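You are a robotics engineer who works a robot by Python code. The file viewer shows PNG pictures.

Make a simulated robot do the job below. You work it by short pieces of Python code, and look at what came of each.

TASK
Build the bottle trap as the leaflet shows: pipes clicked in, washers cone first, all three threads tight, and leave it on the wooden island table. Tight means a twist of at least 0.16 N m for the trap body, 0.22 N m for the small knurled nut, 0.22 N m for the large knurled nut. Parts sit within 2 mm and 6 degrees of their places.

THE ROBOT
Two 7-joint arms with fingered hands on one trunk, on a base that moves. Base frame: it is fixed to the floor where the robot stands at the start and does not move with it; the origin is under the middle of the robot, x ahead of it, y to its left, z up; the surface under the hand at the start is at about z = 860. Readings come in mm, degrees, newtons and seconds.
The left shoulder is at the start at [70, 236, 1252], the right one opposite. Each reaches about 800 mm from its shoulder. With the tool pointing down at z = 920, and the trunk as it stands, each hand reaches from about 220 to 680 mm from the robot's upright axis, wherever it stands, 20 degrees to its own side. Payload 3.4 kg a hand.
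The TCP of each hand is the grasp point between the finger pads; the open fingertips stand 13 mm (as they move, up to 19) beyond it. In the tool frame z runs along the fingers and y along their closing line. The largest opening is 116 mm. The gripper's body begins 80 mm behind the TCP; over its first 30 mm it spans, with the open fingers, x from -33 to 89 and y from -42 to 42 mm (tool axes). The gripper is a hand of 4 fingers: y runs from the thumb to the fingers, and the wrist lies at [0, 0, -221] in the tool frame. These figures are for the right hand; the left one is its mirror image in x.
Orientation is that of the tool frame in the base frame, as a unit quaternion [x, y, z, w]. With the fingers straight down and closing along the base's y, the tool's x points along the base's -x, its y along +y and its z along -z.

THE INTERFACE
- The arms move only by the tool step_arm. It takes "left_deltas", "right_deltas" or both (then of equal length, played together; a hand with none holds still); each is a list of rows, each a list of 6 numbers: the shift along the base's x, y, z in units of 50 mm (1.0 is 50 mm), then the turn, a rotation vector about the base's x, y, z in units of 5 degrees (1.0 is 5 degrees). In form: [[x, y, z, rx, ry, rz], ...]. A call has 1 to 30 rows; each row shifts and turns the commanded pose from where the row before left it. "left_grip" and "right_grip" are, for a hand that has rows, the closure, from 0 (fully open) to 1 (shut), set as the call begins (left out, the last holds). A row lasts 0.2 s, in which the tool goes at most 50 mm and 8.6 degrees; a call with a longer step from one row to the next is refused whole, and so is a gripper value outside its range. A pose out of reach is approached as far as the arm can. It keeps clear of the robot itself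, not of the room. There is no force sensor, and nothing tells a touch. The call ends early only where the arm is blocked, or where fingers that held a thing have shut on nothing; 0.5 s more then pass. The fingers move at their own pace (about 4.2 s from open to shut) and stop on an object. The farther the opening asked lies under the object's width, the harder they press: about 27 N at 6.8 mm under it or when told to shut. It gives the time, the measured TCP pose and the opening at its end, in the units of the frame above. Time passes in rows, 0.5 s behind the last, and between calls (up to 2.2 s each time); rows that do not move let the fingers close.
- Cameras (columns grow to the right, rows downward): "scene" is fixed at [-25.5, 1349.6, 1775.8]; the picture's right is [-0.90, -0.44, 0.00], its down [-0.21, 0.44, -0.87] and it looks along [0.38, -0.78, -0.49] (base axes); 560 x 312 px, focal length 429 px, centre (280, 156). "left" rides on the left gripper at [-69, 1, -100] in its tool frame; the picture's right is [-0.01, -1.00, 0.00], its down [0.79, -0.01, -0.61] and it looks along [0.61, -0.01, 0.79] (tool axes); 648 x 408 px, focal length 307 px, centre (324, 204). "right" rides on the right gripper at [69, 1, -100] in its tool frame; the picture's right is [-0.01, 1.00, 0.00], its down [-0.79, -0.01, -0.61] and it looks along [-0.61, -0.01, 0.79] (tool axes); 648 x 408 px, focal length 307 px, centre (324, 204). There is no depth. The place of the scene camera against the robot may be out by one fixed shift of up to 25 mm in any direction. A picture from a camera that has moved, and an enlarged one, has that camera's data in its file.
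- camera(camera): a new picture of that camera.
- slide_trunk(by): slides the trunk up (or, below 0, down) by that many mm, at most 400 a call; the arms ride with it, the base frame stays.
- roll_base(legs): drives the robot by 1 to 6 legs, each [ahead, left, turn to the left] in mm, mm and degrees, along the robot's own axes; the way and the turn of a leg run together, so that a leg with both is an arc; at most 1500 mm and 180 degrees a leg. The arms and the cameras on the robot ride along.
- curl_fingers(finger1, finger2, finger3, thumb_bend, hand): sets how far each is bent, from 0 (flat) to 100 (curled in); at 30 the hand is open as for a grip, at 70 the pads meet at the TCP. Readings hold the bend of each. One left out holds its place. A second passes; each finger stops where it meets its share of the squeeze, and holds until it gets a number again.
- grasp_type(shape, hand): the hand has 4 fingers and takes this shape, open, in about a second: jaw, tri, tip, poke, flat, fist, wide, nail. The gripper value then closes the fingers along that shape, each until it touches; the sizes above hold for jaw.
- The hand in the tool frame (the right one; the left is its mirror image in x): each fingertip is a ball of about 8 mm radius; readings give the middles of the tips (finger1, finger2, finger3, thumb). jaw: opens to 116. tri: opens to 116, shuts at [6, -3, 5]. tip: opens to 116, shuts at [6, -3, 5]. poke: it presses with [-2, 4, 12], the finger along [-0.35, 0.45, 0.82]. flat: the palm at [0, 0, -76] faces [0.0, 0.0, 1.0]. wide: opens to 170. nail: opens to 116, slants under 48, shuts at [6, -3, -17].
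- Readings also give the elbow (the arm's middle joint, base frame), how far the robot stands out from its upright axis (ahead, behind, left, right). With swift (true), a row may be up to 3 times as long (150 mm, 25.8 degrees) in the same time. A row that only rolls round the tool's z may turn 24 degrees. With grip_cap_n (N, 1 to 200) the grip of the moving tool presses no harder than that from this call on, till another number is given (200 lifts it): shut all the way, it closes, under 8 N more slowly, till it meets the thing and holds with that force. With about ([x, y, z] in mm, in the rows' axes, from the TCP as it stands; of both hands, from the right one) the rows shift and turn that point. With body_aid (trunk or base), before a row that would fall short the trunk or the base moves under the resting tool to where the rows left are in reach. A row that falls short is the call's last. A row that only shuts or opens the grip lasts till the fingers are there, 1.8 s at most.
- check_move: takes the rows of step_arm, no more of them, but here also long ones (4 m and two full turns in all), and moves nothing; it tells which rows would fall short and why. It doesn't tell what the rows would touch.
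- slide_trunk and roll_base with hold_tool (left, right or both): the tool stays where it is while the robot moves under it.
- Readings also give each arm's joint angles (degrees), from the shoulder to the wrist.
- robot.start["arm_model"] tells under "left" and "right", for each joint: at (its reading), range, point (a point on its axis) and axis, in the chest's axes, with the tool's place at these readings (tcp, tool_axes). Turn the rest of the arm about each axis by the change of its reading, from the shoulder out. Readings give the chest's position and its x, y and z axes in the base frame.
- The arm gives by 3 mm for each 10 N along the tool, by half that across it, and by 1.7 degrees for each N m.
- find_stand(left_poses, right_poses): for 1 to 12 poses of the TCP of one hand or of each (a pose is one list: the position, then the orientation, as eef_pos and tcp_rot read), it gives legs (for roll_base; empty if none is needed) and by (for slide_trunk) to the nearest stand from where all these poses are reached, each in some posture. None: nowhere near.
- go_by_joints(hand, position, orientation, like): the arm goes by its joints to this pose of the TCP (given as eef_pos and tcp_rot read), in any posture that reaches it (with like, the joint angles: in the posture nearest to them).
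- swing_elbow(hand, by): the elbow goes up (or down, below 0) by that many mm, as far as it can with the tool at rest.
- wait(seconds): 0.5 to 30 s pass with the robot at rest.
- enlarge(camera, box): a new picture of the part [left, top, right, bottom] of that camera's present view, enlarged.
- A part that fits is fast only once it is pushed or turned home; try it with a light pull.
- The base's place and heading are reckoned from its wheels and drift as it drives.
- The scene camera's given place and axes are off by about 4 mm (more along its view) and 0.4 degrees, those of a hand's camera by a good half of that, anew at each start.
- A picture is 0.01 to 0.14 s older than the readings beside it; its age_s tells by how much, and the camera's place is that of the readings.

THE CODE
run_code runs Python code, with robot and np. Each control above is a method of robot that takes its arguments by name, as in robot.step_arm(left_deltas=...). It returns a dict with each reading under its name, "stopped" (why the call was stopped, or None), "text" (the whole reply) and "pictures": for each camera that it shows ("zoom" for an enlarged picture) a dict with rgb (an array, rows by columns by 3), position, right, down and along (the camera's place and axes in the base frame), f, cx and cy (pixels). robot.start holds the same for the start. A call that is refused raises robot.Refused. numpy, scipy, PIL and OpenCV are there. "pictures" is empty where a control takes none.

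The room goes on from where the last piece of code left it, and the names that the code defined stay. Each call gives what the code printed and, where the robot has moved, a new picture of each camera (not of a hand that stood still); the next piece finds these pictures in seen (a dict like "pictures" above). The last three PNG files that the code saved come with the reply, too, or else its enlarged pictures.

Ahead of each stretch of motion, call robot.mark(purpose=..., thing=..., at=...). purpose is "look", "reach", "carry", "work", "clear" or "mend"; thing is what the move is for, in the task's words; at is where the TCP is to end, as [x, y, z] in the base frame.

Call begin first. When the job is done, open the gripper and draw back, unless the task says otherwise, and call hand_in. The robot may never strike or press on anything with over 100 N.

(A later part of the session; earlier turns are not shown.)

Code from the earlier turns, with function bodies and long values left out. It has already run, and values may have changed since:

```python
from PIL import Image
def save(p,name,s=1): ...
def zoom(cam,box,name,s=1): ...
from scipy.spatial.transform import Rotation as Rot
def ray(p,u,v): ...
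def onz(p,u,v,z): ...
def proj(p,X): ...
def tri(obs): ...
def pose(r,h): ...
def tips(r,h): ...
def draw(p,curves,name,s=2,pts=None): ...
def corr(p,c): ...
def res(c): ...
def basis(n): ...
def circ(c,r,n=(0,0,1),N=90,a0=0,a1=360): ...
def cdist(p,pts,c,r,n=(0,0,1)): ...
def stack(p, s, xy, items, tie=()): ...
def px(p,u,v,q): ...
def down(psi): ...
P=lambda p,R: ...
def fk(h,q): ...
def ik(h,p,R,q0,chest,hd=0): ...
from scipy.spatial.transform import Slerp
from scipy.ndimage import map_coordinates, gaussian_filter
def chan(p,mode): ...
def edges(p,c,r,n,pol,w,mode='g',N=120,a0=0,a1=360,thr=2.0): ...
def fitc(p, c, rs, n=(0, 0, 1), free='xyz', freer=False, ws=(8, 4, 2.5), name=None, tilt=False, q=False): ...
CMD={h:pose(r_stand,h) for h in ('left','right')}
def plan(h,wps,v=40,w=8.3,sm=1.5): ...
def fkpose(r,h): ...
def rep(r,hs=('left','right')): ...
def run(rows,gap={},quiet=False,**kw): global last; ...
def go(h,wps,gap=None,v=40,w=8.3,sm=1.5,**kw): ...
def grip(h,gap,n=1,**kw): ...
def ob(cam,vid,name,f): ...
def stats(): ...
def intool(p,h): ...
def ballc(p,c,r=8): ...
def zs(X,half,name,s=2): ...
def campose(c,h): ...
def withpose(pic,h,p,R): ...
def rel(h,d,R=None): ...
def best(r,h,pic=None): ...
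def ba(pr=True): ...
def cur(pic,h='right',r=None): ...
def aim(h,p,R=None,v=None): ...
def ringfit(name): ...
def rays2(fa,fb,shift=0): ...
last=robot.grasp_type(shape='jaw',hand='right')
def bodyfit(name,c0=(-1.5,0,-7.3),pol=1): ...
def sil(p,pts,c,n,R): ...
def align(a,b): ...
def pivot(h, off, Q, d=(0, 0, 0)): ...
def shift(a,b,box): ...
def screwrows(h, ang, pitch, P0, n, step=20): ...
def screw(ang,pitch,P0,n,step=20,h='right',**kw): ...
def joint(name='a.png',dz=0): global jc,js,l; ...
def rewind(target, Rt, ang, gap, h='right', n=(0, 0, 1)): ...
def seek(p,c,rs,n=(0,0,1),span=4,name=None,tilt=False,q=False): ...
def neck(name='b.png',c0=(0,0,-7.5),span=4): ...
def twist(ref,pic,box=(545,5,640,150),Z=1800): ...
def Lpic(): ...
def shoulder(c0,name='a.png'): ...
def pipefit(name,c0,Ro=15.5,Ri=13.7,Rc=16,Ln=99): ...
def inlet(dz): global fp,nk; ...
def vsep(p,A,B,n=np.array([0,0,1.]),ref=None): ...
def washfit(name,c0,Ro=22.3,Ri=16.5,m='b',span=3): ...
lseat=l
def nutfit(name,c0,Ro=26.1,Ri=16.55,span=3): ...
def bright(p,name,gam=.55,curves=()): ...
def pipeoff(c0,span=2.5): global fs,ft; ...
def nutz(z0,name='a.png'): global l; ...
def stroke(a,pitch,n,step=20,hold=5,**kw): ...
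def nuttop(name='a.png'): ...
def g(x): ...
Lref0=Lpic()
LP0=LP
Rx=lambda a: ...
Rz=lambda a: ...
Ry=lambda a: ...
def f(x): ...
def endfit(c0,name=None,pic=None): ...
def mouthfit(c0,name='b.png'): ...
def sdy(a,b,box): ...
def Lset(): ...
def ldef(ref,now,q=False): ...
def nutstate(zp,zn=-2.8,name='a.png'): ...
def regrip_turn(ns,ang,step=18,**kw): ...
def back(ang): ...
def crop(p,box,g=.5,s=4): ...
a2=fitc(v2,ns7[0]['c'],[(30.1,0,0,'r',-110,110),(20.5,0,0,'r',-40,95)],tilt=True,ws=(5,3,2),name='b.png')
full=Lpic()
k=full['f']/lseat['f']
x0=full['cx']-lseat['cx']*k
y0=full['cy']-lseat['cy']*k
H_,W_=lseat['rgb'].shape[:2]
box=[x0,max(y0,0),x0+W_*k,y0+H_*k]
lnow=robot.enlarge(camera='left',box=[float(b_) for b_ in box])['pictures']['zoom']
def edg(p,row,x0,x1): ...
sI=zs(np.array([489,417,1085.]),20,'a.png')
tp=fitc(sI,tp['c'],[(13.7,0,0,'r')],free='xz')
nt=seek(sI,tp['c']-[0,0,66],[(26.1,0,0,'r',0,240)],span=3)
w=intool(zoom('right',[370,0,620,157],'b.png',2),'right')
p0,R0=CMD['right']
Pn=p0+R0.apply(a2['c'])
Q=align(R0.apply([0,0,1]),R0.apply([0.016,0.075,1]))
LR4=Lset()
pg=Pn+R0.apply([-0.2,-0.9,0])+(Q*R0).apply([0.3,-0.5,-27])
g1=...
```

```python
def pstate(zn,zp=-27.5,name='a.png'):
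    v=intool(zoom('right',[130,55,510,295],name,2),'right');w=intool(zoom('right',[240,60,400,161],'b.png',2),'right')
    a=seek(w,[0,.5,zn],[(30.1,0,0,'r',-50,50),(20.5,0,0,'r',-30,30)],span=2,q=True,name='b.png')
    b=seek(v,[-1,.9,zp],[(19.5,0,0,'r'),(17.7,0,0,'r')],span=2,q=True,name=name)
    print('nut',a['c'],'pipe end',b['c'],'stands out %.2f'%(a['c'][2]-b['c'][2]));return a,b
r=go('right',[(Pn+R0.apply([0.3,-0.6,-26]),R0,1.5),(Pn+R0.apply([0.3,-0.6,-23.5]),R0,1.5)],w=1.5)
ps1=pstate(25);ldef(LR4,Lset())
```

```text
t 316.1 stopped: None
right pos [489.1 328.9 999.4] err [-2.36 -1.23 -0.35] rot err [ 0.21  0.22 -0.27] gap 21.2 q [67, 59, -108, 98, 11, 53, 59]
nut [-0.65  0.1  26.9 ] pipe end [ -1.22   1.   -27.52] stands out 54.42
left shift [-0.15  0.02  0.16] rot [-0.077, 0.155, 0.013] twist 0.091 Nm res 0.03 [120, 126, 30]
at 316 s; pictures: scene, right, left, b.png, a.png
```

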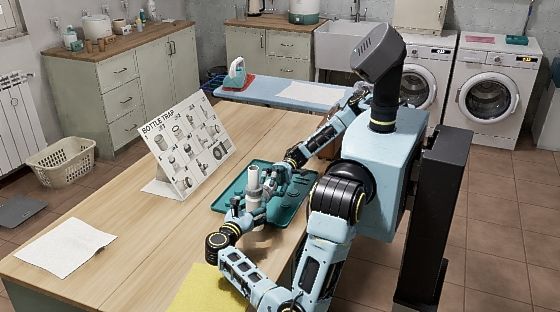

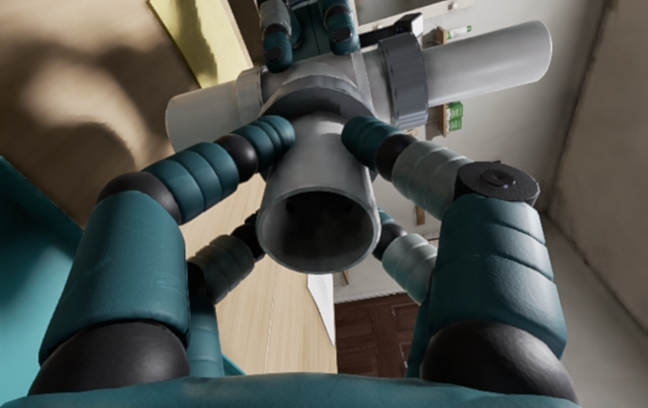

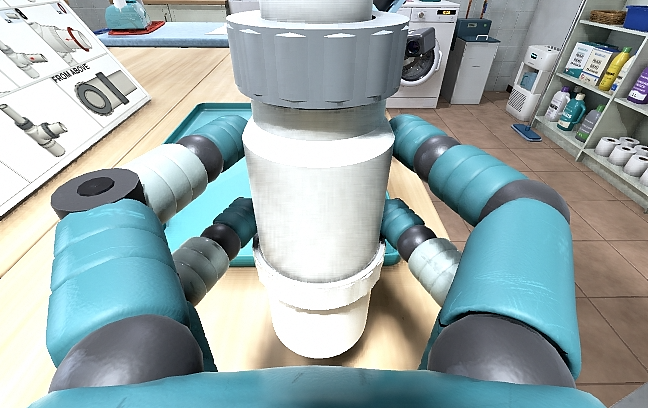

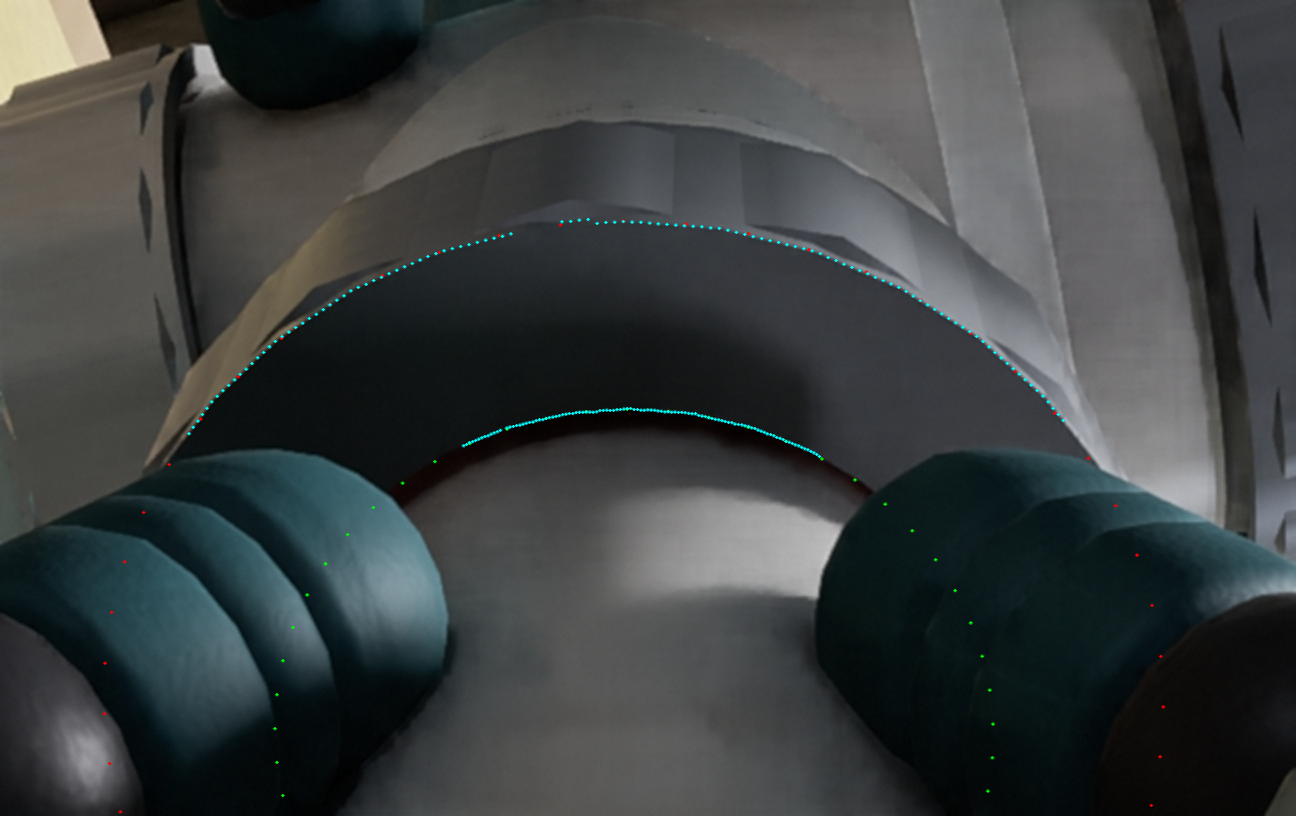

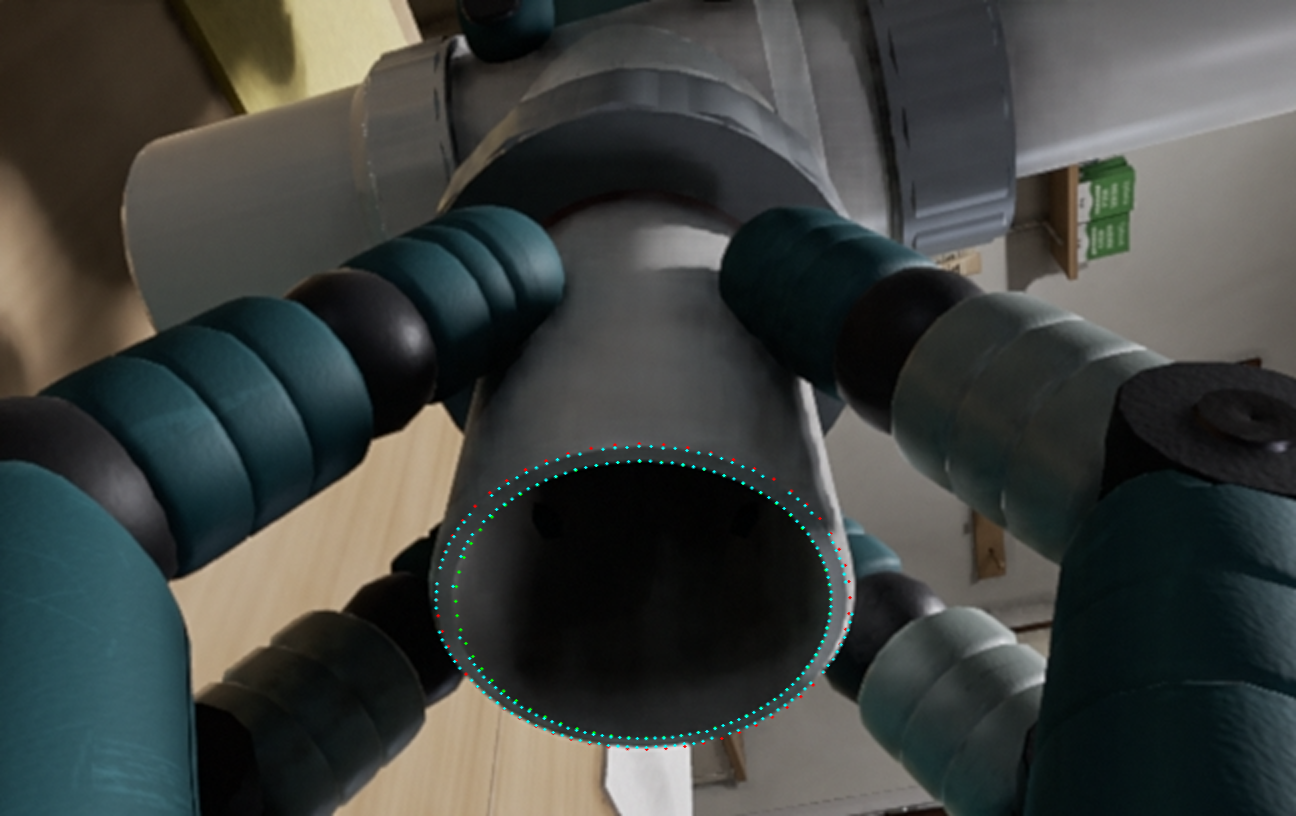

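```python
LR5=Lset()
r=run({'right':plan('right',[rel('right',[0,9,-0.2])+(2.5,)])},{'right':0},grip_cap_n=22)
ps2=pstate(23);ldef(LR5,Lset());print(shift(ps1[0]['p'],ps2[0]['p'],(400,100,850,300)),shift(ps1[1]['p'],ps2[1]['p'],(520,420,780,500)))
r=go('right',[rel('right',[0,9,0])+(2.5,)])
ps3=pstate(22.5);ldef(LR5,Lset());print(shift(ps1[0]['p'],ps3[0]['p'],(400,100,850,300)),shift(ps1[1]['p'],ps3[1]['p'],(520,420,780,500)))
```

```text
t 317.9 stopped: None
right pos [487.9 335.6 998.2] err [-3.56 -3.53 -1.35] rot err [ 0.18  0.46 -0.51] gap 20.8 q [66, 58, -107, 98, 11, 52, 59]
nut [-1.17  0.1  23.8 ] pipe end [ -1.66  -0.41 -28.28] stands out 52.08
left shift [ 0.11  2.69 -0.46] rot [0.155, 0.032, 0.121] twist 0.019 Nm res 0.06 [96, 132, 29]
[-3.05 12.68  0.93] [-8.25  4.83  0.99]
t 319.5 stopped: None
right pos [489.  339.2 998.2] err [-2.46 -8.93 -1.35] rot err [ 0.17  0.38 -0.59] gap 21.2 q [68, 57, -109, 98, 13, 51, 58]
nut [-1.19 -0.08 23.22] pipe end [ -1.79  -0.72 -28.9 ] stands out 52.12
left shift [ 0.31  5.97 -0.21] rot [0.196, 0.042, 0.24] twist 0.025 Nm res 0.09 [94, 135, 30]
[-5.39 14.72  0.91] [-9.8   7.54  0.98]
at 320 s; pictures: scene, right, left, b.png, a.png
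```

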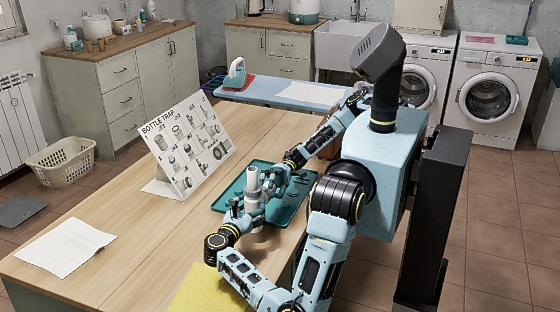

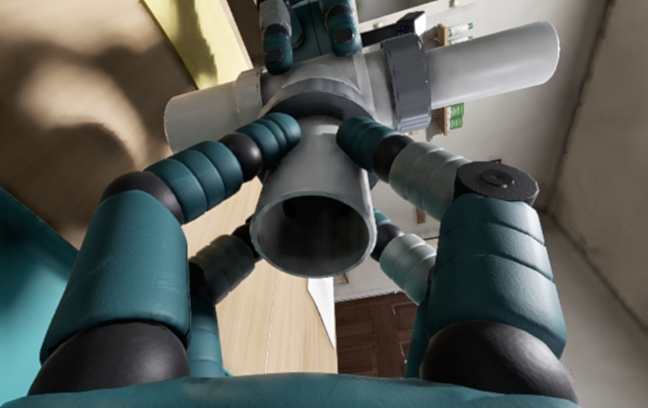

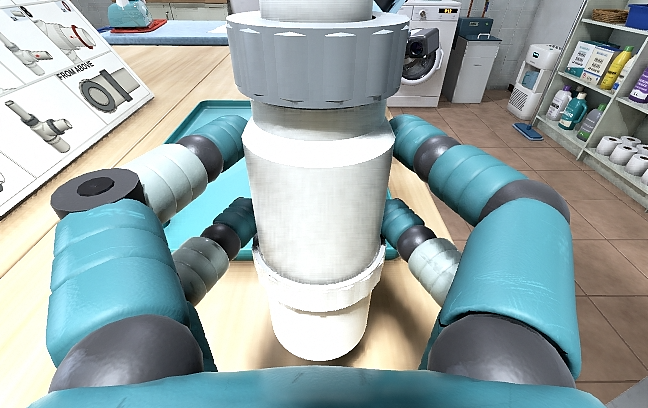

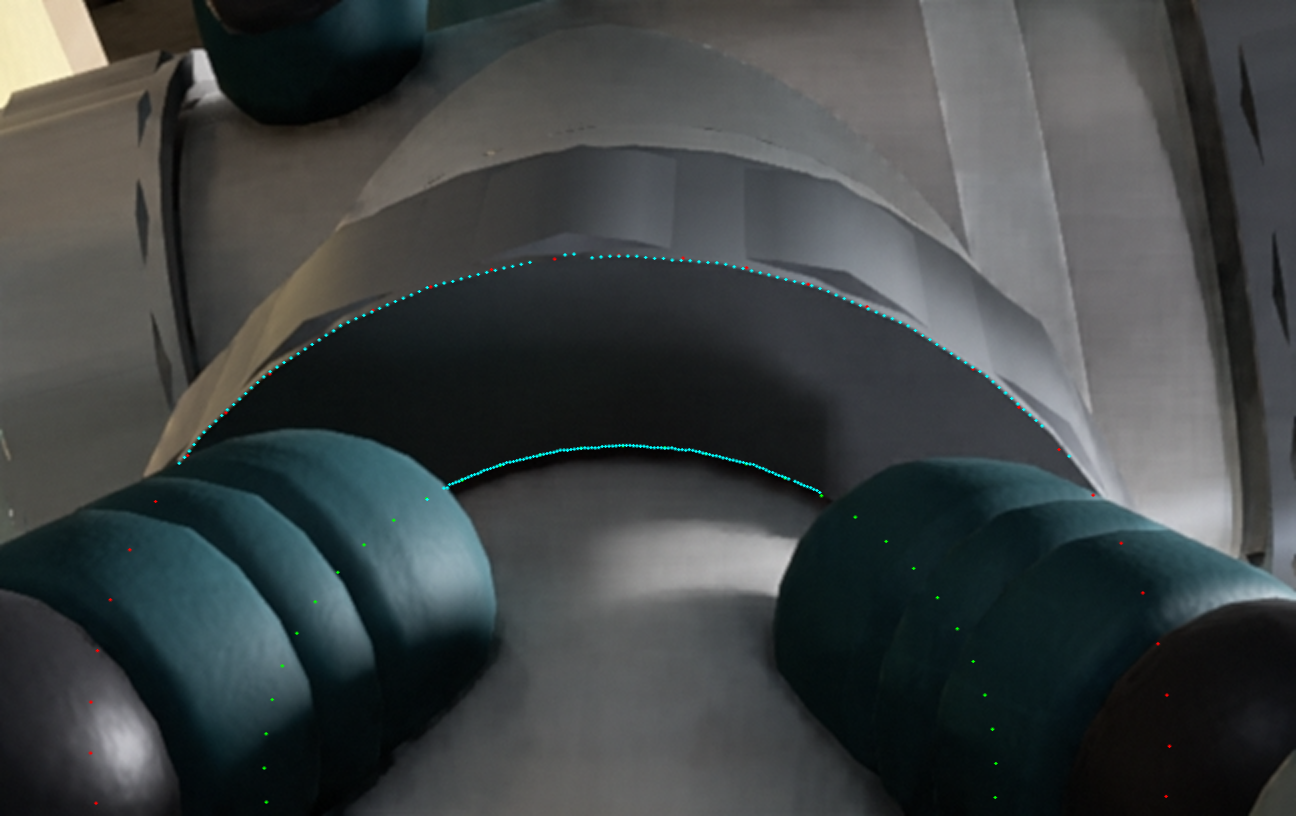

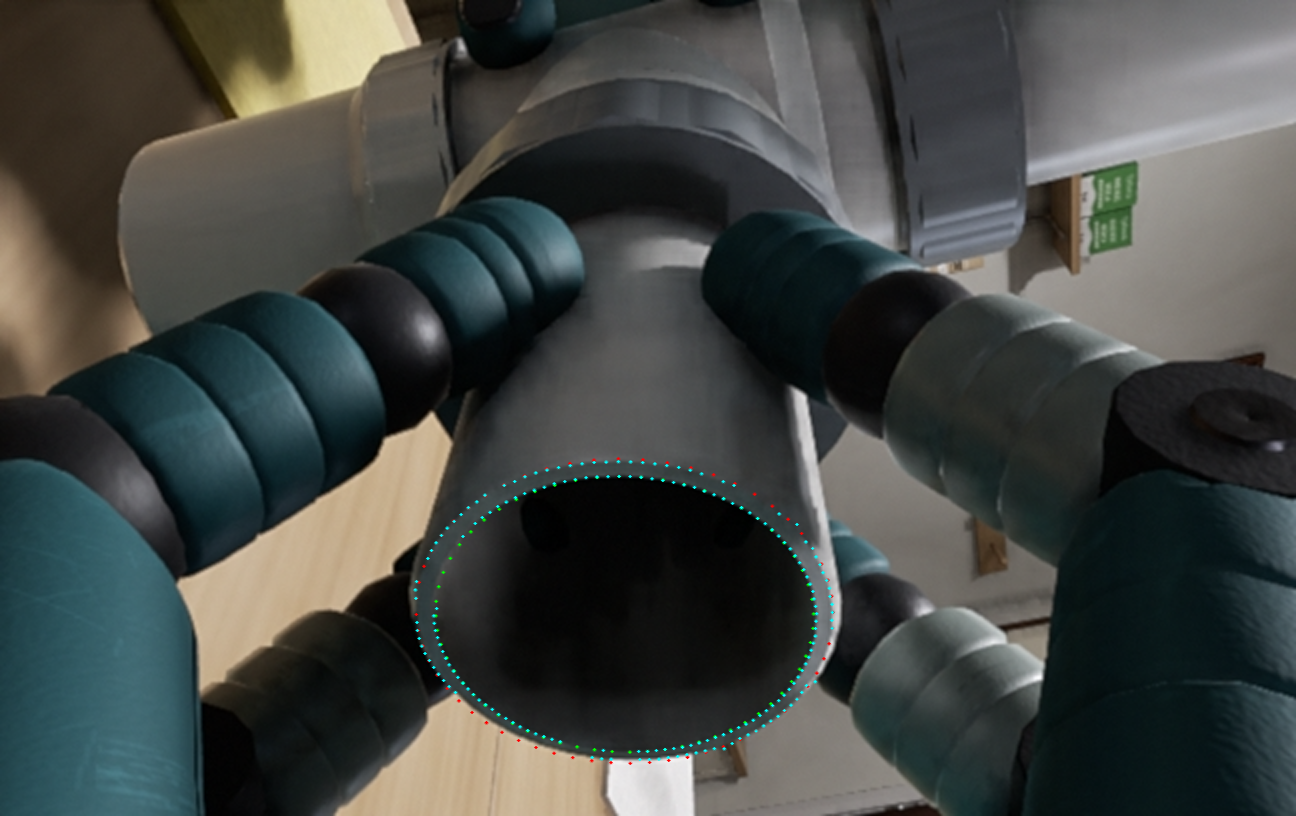

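```python
r=go('right',[rel('right',[0,-18.5,0])+(3.5,)])
ps4=pstate(24);ldef(LR5,Lset());print(shift(ps1[0]['p'],ps4[0]['p'],(400,100,850,300)),shift(ps1[1]['p'],ps4[1]['p'],(520,420,780,500)))
```

```text
t 321.4 stopped: None
right pos [489.2 328.8 998.3] err [-2.26 -0.83 -1.25] rot err [ 0.36  0.3  -0.37] gap 20.8 q [68, 58, -109, 98, 12, 53, 58]
nut [-1.15 -0.07 24.37] pipe end [ -1.26  -0.26 -28.05] stands out 52.43
left shift [ 0.07 -1.32 -0.15] rot [0.029, -0.011, 0.068] twist -0.007 Nm res 0.04 [122, 121, 30]
[-3.99 11.02  0.95] [-7.98  1.92  0.99]
at 321 s; pictures: scene, right, left, b.png, a.png
```

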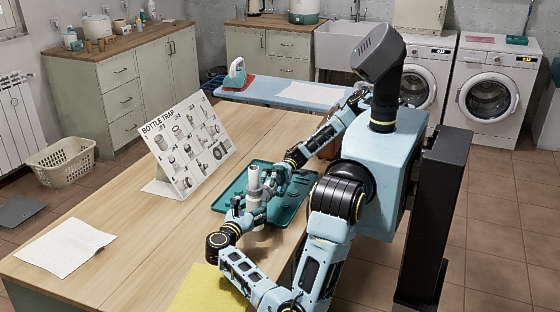

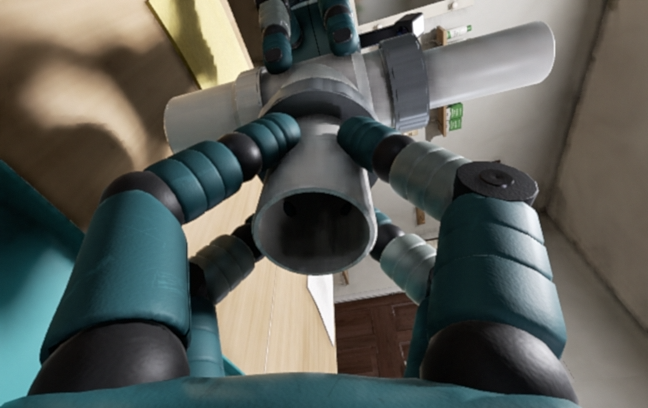

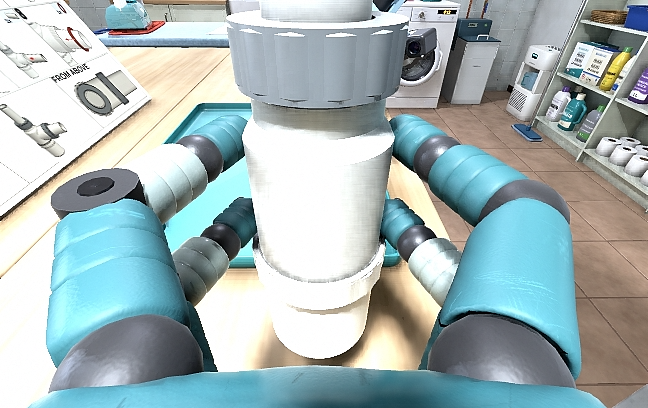

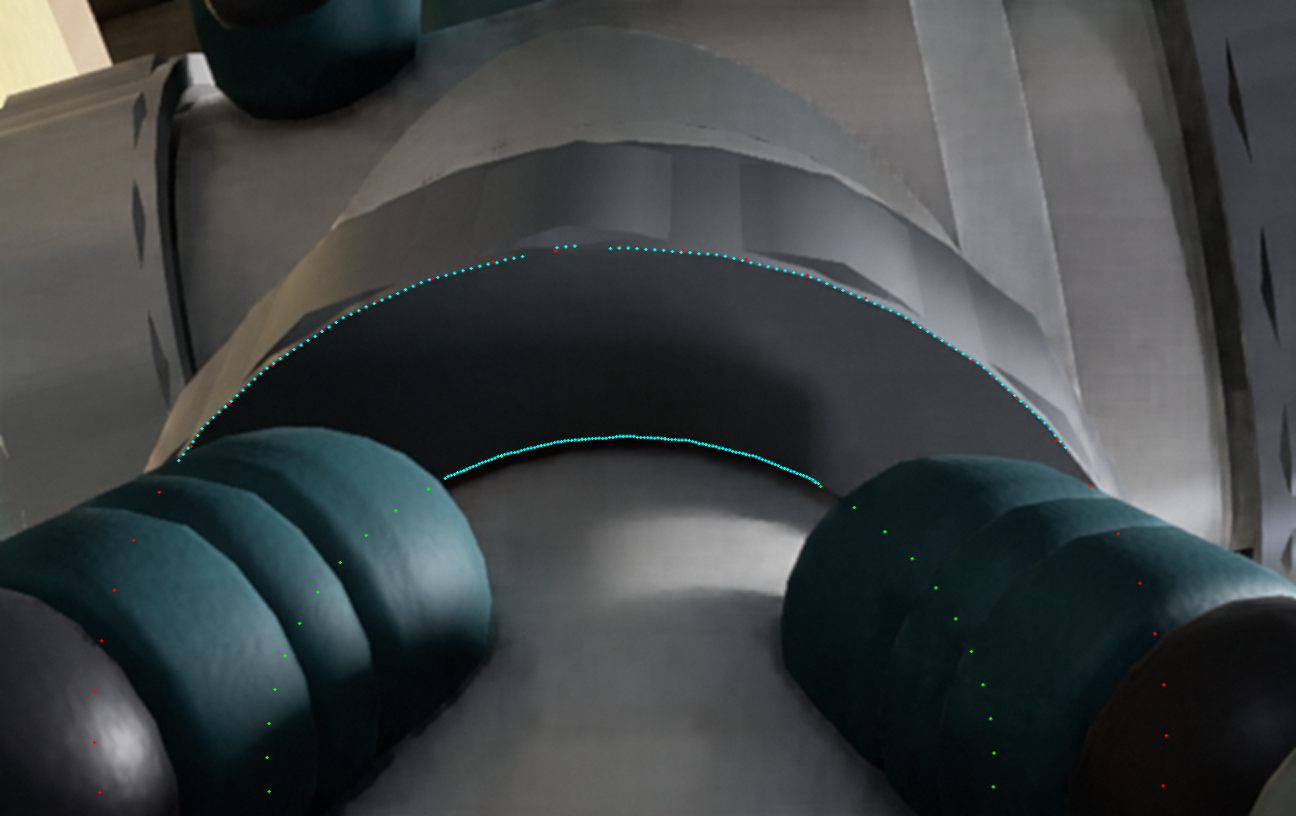

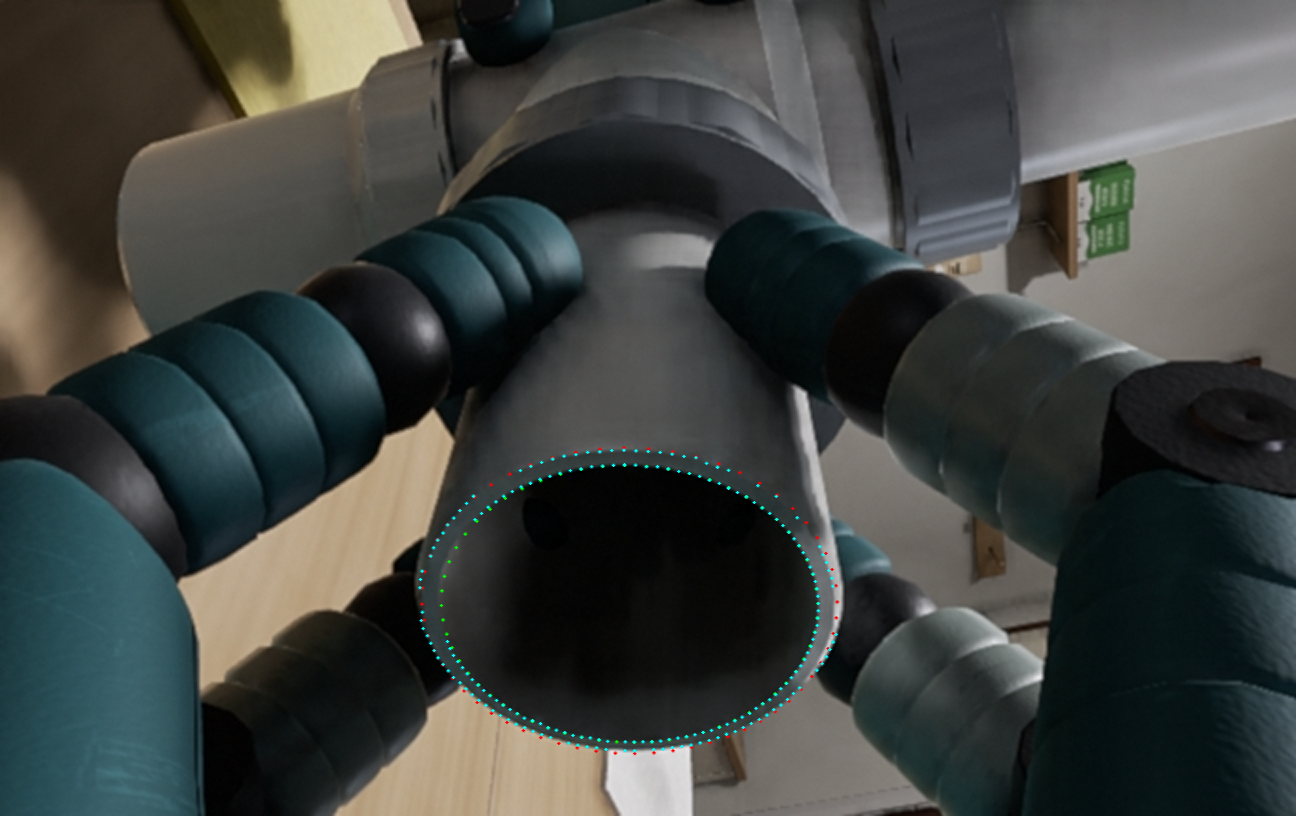

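```python
r=go('right',[rel('right',[0,2.8,0])+(2,)],quiet=True)
robot.mark(purpose='clear',thing='outlet pipe',at=[489,275,1000])
r=grip('right',44)
ldef(LR5,Lset())
ps5=pstate(24)
v=ps5[1]['p']
a=seek(v,ps5[0]['c'],[(30.1,0,0,'r',-60,60),(30.1,0,0,'r',95,125),(30.1,0,0,'r',235,265),(20.5,0,0,'r',-70,70)],span=3,name='a.png')
ag=seek(g1['p'],[0,1,27.5],[(30.1,0,0,'r',-120,120),(20.5,0,0,'r',-30,90)],n=[-.016,-.075,.997],span=3,name='c.png')
ag2=seek(g1['p'],ag['c'],[(30.1,0,0,'r',-50,50),(20.5,0,0,'r',-30,30)],n=[-.016,-.075,.997],span=2)
print(g1['c'])
```

```text
t 323.3 stopped: None
right pos [487.3 330.2 997.6] err [-4.16 -2.23 -1.95] rot err [ 0.21  0.38 -0.27] gap 44.6 q [68, 58, -109, 98, 12, 53, 58]
left shift [ 0.1   0.01 -0.23] rot [0.046, 0.001, -0.008] twist 0.001 Nm res 0.03 [113, 140, 30]
nut [ 0.86  0.6  19.61] pipe end [ -0.67   0.04 -26.51] stands out 46.12
c [-0.46  0.59 24.21] r [30.1 30.1 30.1 20.5]  pts [120, 117, 95, 53] med 0.25
c [-0.27  1.74 28.94] r [30.1 20.5]  pts [116, 77] med 0.32
c [-1.01  1.55 31.42] r [30.1 20.5]  pts [114, 58] med 0.23
[ -0.85   0.47 -26.72]
at 323 s; pictures: scene, right, b.png, a.png, c.png
```

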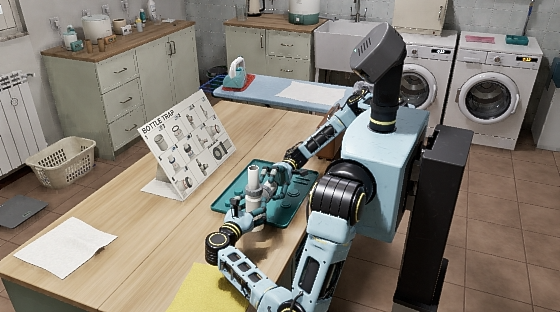

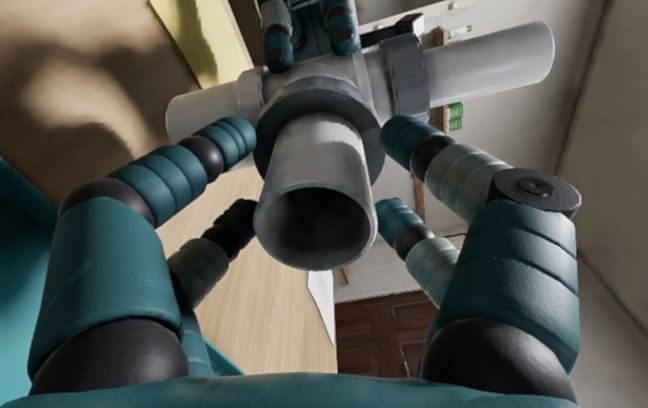

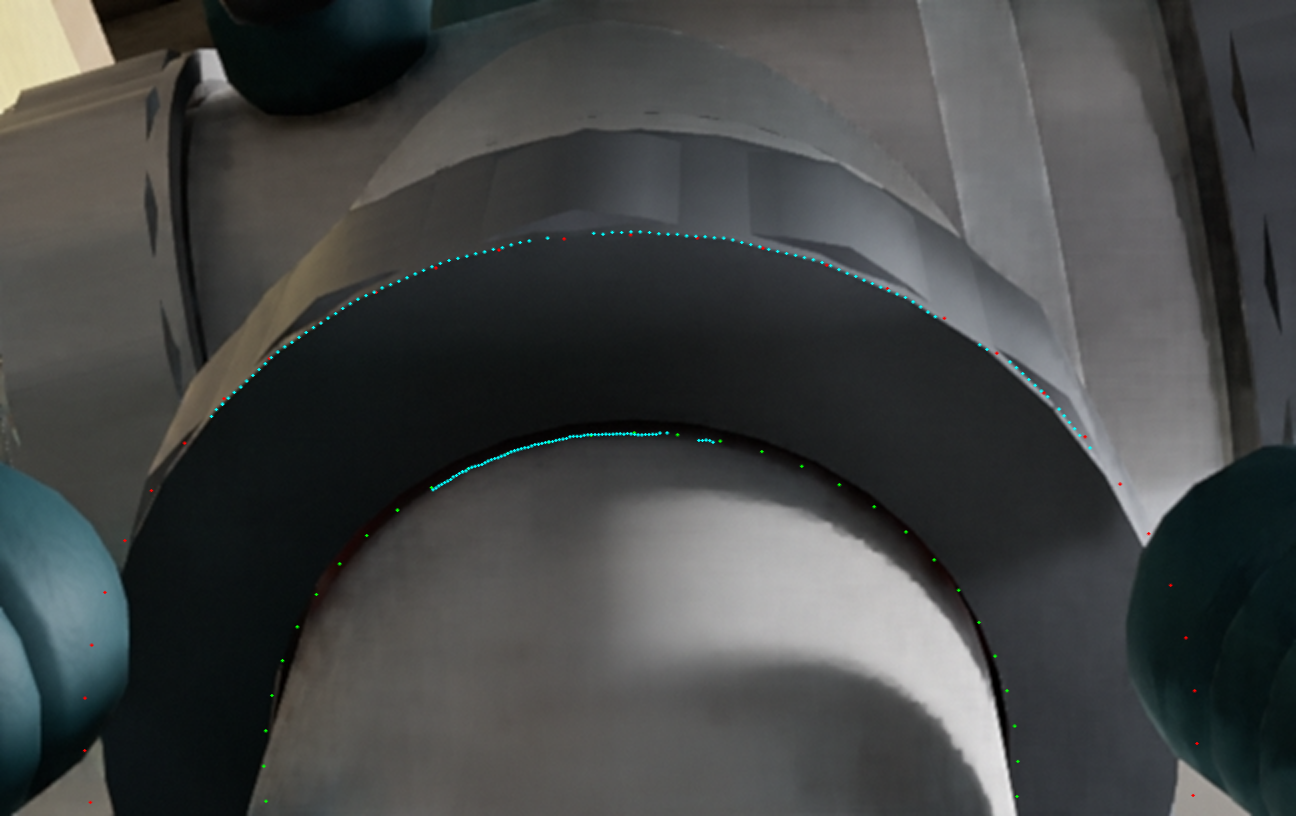

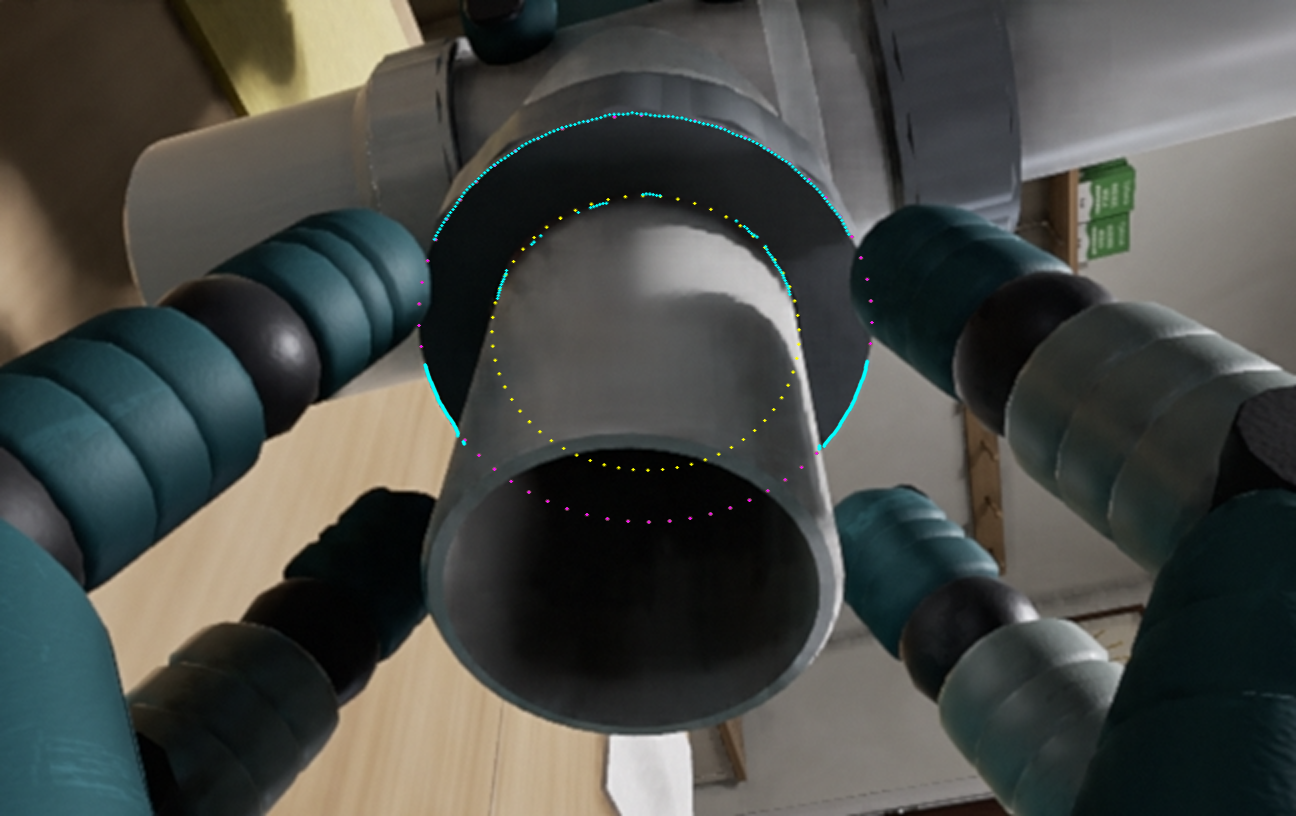

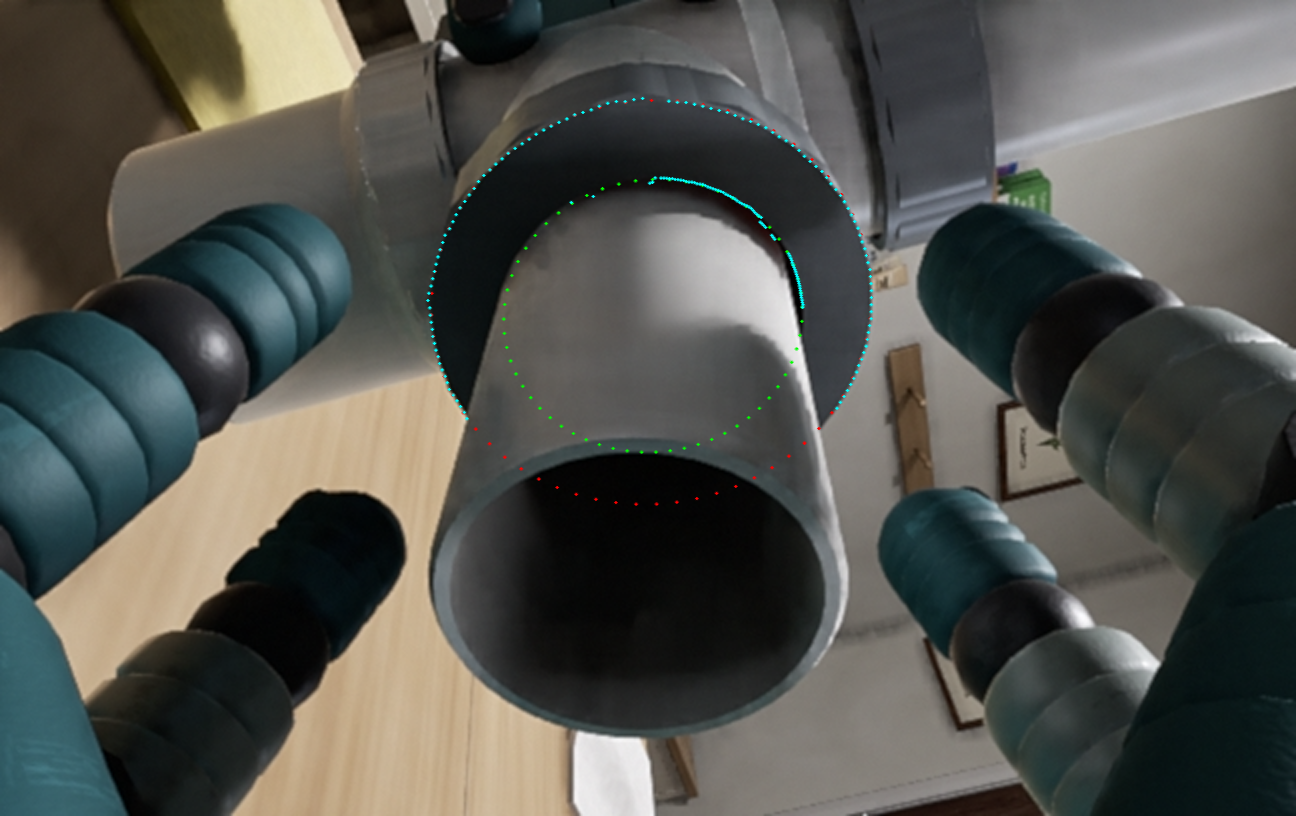

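```python
RI=Rz(-130)*down(180)
Rm=Slerp([0,1],Rot.concatenate([CMD['right'][1],RI]))
wps=[rel('right',[0,-48,0])+(16,),([491,280,1070],Rm(.3)),([491,350,1125],Rm(.7)),([491,419,1125],RI),([491,419,1098],RI,12)]
rr=plan('right',wps)
lr=[[0.]*6]*4+plan('left',[rel('left',[0,0,-40])+(10,),rel('left',[0,0,-48])+(4,)])
n=max(len(rr),len(lr));print(len(rr),len(lr))
print(robot.check_move(left_deltas=lr+[[0.]*6]*(n-len(lr)),right_deltas=rr+[[0.]*6]*(n-len(rr)))['text'][:500])
q=np.array(last['right_joint angles']);p,R=CMD['right'];zl_=0
for i,row in enumerate(rr):
    p=p+np.array(row[:3])*50;R=Rot.from_rotvec(np.radians(np.array(row[3:])*5))*R
    zl_+=lr[i][2]*50 if i<len(lr) else 0
    q,e,el=ik('right',p,R,q,np.array([89,407.5,1251]),-.9)
    T=p+R.apply([[19,30,5],[-19,30,5],[19,-30,5],[-19,-30,5]])
    def sd(P,a,b):
        a=np.array(a,float);b=np.array(b,float);t=np.clip((P-a)@(b-a)/((b-a)@(b-a)),0,1);return np.linalg.norm(P-a-t[:,None]*(b-a),axis=1).min()
    print(i,p.round(0),round(zl_),q.round(0),'out',round(sd(T,[491,303,1000+zl_],[491,400,1000+zl_])-28),'in',round(sd(T,[491,418,1000+zl_],[491,418,1125+zl_])-24))
```

```text
13 12
every row is in reach
left fingertips at the last pose, as now bent (base frame): [[520.0, 421.0, 973.0], [520.0, 421.0, 935.0], [457.0, 417.0, 935.0], [457.0, 417.0, 973.0]]
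right fingertips at the last pose, as now bent (base frame): [[478.0, 412.0, 1132.0], [501.0, 440.0, 1123.0], [491.0, 429.0, 1063.0], [468.0, 402.0, 1073.0]]
0 [ 491.  327. 1000.] 0 [  68.   58. -109.   97.   12.   54.   59.] out 7 in 63
1 [ 491.  313. 1000.] 0 [  69.   59. -110.   96.   11.   56.   59.] out 7 in 77
2 [ 491.  297. 1000.] 0 [  69.   61. -110.   95.   10.   59.   60.] out 7 in 92
3 [ 491.  286. 1011.] 0 [  71.   62. -110.   94.    8.   62.   63.] out 0 in 104
4 [ 491.  282. 1045.] -3 [  75.   61. -108.   92.    4.   69.   71.] out -5 in 105
5 [ 491.  292. 1077.] -11 [  79.   57. -107.   89.    1.   76.   78.] out 27 in 92
6 [ 491.  318. 1100.] -21 [  81.   50. -105.   85.   -0.   80.   82.] out 59 in 65
7 [ 491.  348. 1119.] -30 [  83.   41. -103.   79.   -1.   86.   85.] out 88 in 36
8 [ 491.  383. 1125.] -38 [  83.   30. -102.   70.   -1.   92.   87.] out 102 in 0
9 [ 491.  412. 1122.] -44 [  82.   19. -102.   59.   -2.   98.   87.] out 106 in -14
10 [ 491.  419. 1113.] -47 [  81.   16. -103.   55.   -2.  101.   86.] out 101 in -11
11 [ 491.  419. 1102.] -48 [  80.   15. -103.   54.   -2.  101.   85.] out 92 in -11
12 [ 491.  419. 1098.] -48 [  79.   15. -103.   53.   -2.  101.   85.] out 88 in -11
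at 323 s; pictures: scene
```

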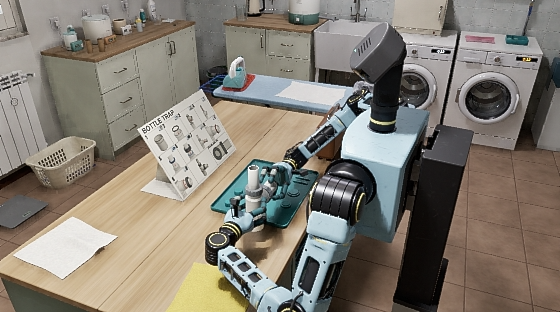

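```python
R0=Rot.from_matrix(np.diag([-1.,1,-1]));print(down(180).as_matrix())
RI=Rz(-130)*down(180)
Rm=Slerp([0,1],Rot.concatenate([CMD['right'][1],RI]))
wps=[rel('right',[0,-58,0])+(16,),([491,275,1060],Rm(.3)),([491,345,1120],Rm(.7)),([491,419,1120],RI),([491,419,1098],RI,12)]
rr=plan('right',wps)
lr=[[0.]*6]*5+plan('left',[rel('left',[0,0,-40])+(9,),rel('left',[0,0,-48])+(3,)])
n=max(len(rr),len(lr));print(len(rr),len(lr))
print(robot.check_move(left_deltas=lr+[[0.]*6]*(n-len(lr)),right_deltas=rr+[[0.]*6]*(n-len(rr)))['text'][:500])
q=np.array(last['right_joint angles']);p,R=CMD['right'];zl_=0
for i,row in enumerate(rr):
    p=p+np.array(row[:3])*50;R=Rot.from_rotvec(np.radians(np.array(row[3:])*5))*R
    zl_+=lr[i][2]*50 if i<len(lr) else 0
    q,e,el=ik('right',p,R,q,np.array([89,407.5,1251]),-.9)
    T=p+R.apply([[19,30,5],[-19,30,5],[19,-30,5],[-19,-30,5]])
    print(i,p.round(0),round(zl_),q.round(0),'out',round(sd(T,[491,303,1000+zl_],[491,400,1000+zl_])-28),'in',round(sd(T,[491,418,1000+zl_],[491,418,1125+zl_])-24))
```

```text
[[ 1. -0.  0.]
 [-0. -1.  0.]
 [-0.  0. -1.]]
20 14
every row is in reach
left fingertips at the last pose, as now bent (base frame): [[520.0, 421.0, 973.0], [520.0, 421.0, 935.0], [457.0, 417.0, 935.0], [457.0, 417.0, 973.0]]
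right fingertips at the last pose, as now bent (base frame): [[452.0, 423.0, 1093.0], [476.0, 452.0, 1093.0], [524.0, 412.0, 1092.0], [499.0, 385.0, 1092.0]]
0 [ 491.  327. 1000.] 0 [  68.   58. -109.   97.   12.   54.   59.] out 7 in 63
1 [ 491.  313. 1000.] 0 [  69.   59. -110.   96.   11.   56.   59.] out 7 in 77
2 [ 491.  297. 1000.] 0 [  69.   61. -110.   95.   10.   59.   60.] out 7 in 93
3 [ 491.  282. 1000.] 0 [  69.   62. -110.   94.    9.   61.   61.] out 11 in 107
4 [ 491.  275. 1009.] 0 [  73.   64. -110.   95.    4.   61.   64.] out 9 in 113
5 [ 491.  275. 1024.] -3 [  79.   66. -110.   98.   -4.   59.   70.] out 4 in 109
6 [ 491.  275. 1040.] -10 [  84.   66. -110.  101.  -13.   59.   77.] out 11 in 105
7 [ 491.  276. 1055.] -19 [  90.   66. -109.  103.  -21.   60.   83.] out 29 in 99
8 [ 491.  284. 1068.] -28 [  95.   64. -108.  104.  -28.   61.   90.] out 47 in 87
9 [ 491.  298. 1080.] -36 [  99.   60. -108.  106.  -35.   62.   95.] out 64 in 71
10 [ 491.  311. 1091.] -42 [ 103.   56. -107.  107.  -40.   64.  100.] out 80 in 58
11 [ 491.  325. 1103.] -45 [ 107.   51. -107.  107.  -45.   66.  105.] out 95 in 49
12 [ 491.  338. 1114.] -47 [ 111.   45. -106.  106.  -48.   69.  108.] out 112 in 43
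13 [ 491.  355. 1120.] -48 [ 114.   39. -106.  105.  -52.   71.  111.] out 121 in 35
14 [ 491.  374. 1120.] -48 [ 116.   31. -106.  103.  -55.   73.  113.] out 125 in 25
15 [ 491.  393. 1120.] -48 [ 118.   23. -106.  100.  -57.   76.  114.] out 129 in 22
16 [ 491.  411. 1119.] -48 [ 120.   16. -106.   97.  -60.   78.  115.] out 133 in 25
17 [ 491.  419. 1113.] -48 [ 120.   12. -107.   96.  -61.   78.  116.] out 128 in 22
18 [ 491.  419. 1102.] -48 [ 119.   12. -108.   97.  -62.   77.  116.] out 117 in 16
19 [ 491.  419. 1098.] -48 [ 119.   12. -108.   97.  -63.   77.  116.] out 113 in 14
at 323 s; pictures: scene
```

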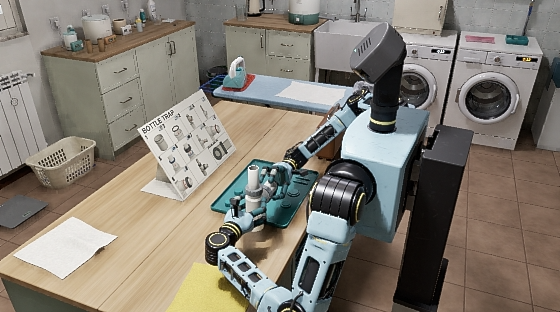

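```python
robot.mark(purpose='carry',thing='bottle trap',at=[489,423,953])
r=run({'right':rr,'left':lr})
v=intool(zoom('right',[130,30,510,270],'a.png',2),'right')
it=seek(v,[0,0,23],[(15.5,0,0,'r'),(13.7,0,0,'r')],span=5,name='a.png')
bp,bR=best(last,'right',seen['right']);print(bp+bR.apply(it['c']))
lp=Lpic();print(best(last,'left',lp)[0],LP0[0])
Image.fromarray(np.hstack([crop(q,(0,0,648,408),1.2,1.1) for q in (Lref0,lp)])).save('b.png')
s=zs(np.array([488,390,960.]),34,'c.png')
```

```text
t 328.5 stopped: None
right pos [ 486.4  416.6 1098.1] err [-4.6 -2.4  0.1] rot err [ 0.26 -0.01 -0.05] gap 44.5 q [126, 11, -114, 99, -56, 71, 114]
left pos [487.2 423.3 954.4] err [-2.51 -1.69  1.9 ] rot err [ 0.17 -0.05 -0.15] gap 47.6 q [-1, 21, -17, 96, 111, -68, -2]
c [-1.63 -0.84 20.35] r [15.5 13.7]  pts [107, 120] med 0.24
[ 483.57  401.83 1050.03]
[488.06 423.44 955.35] [488.71 424.41 950.73]
at 329 s; pictures: scene, right, left, a.png, b.png, c.png
```

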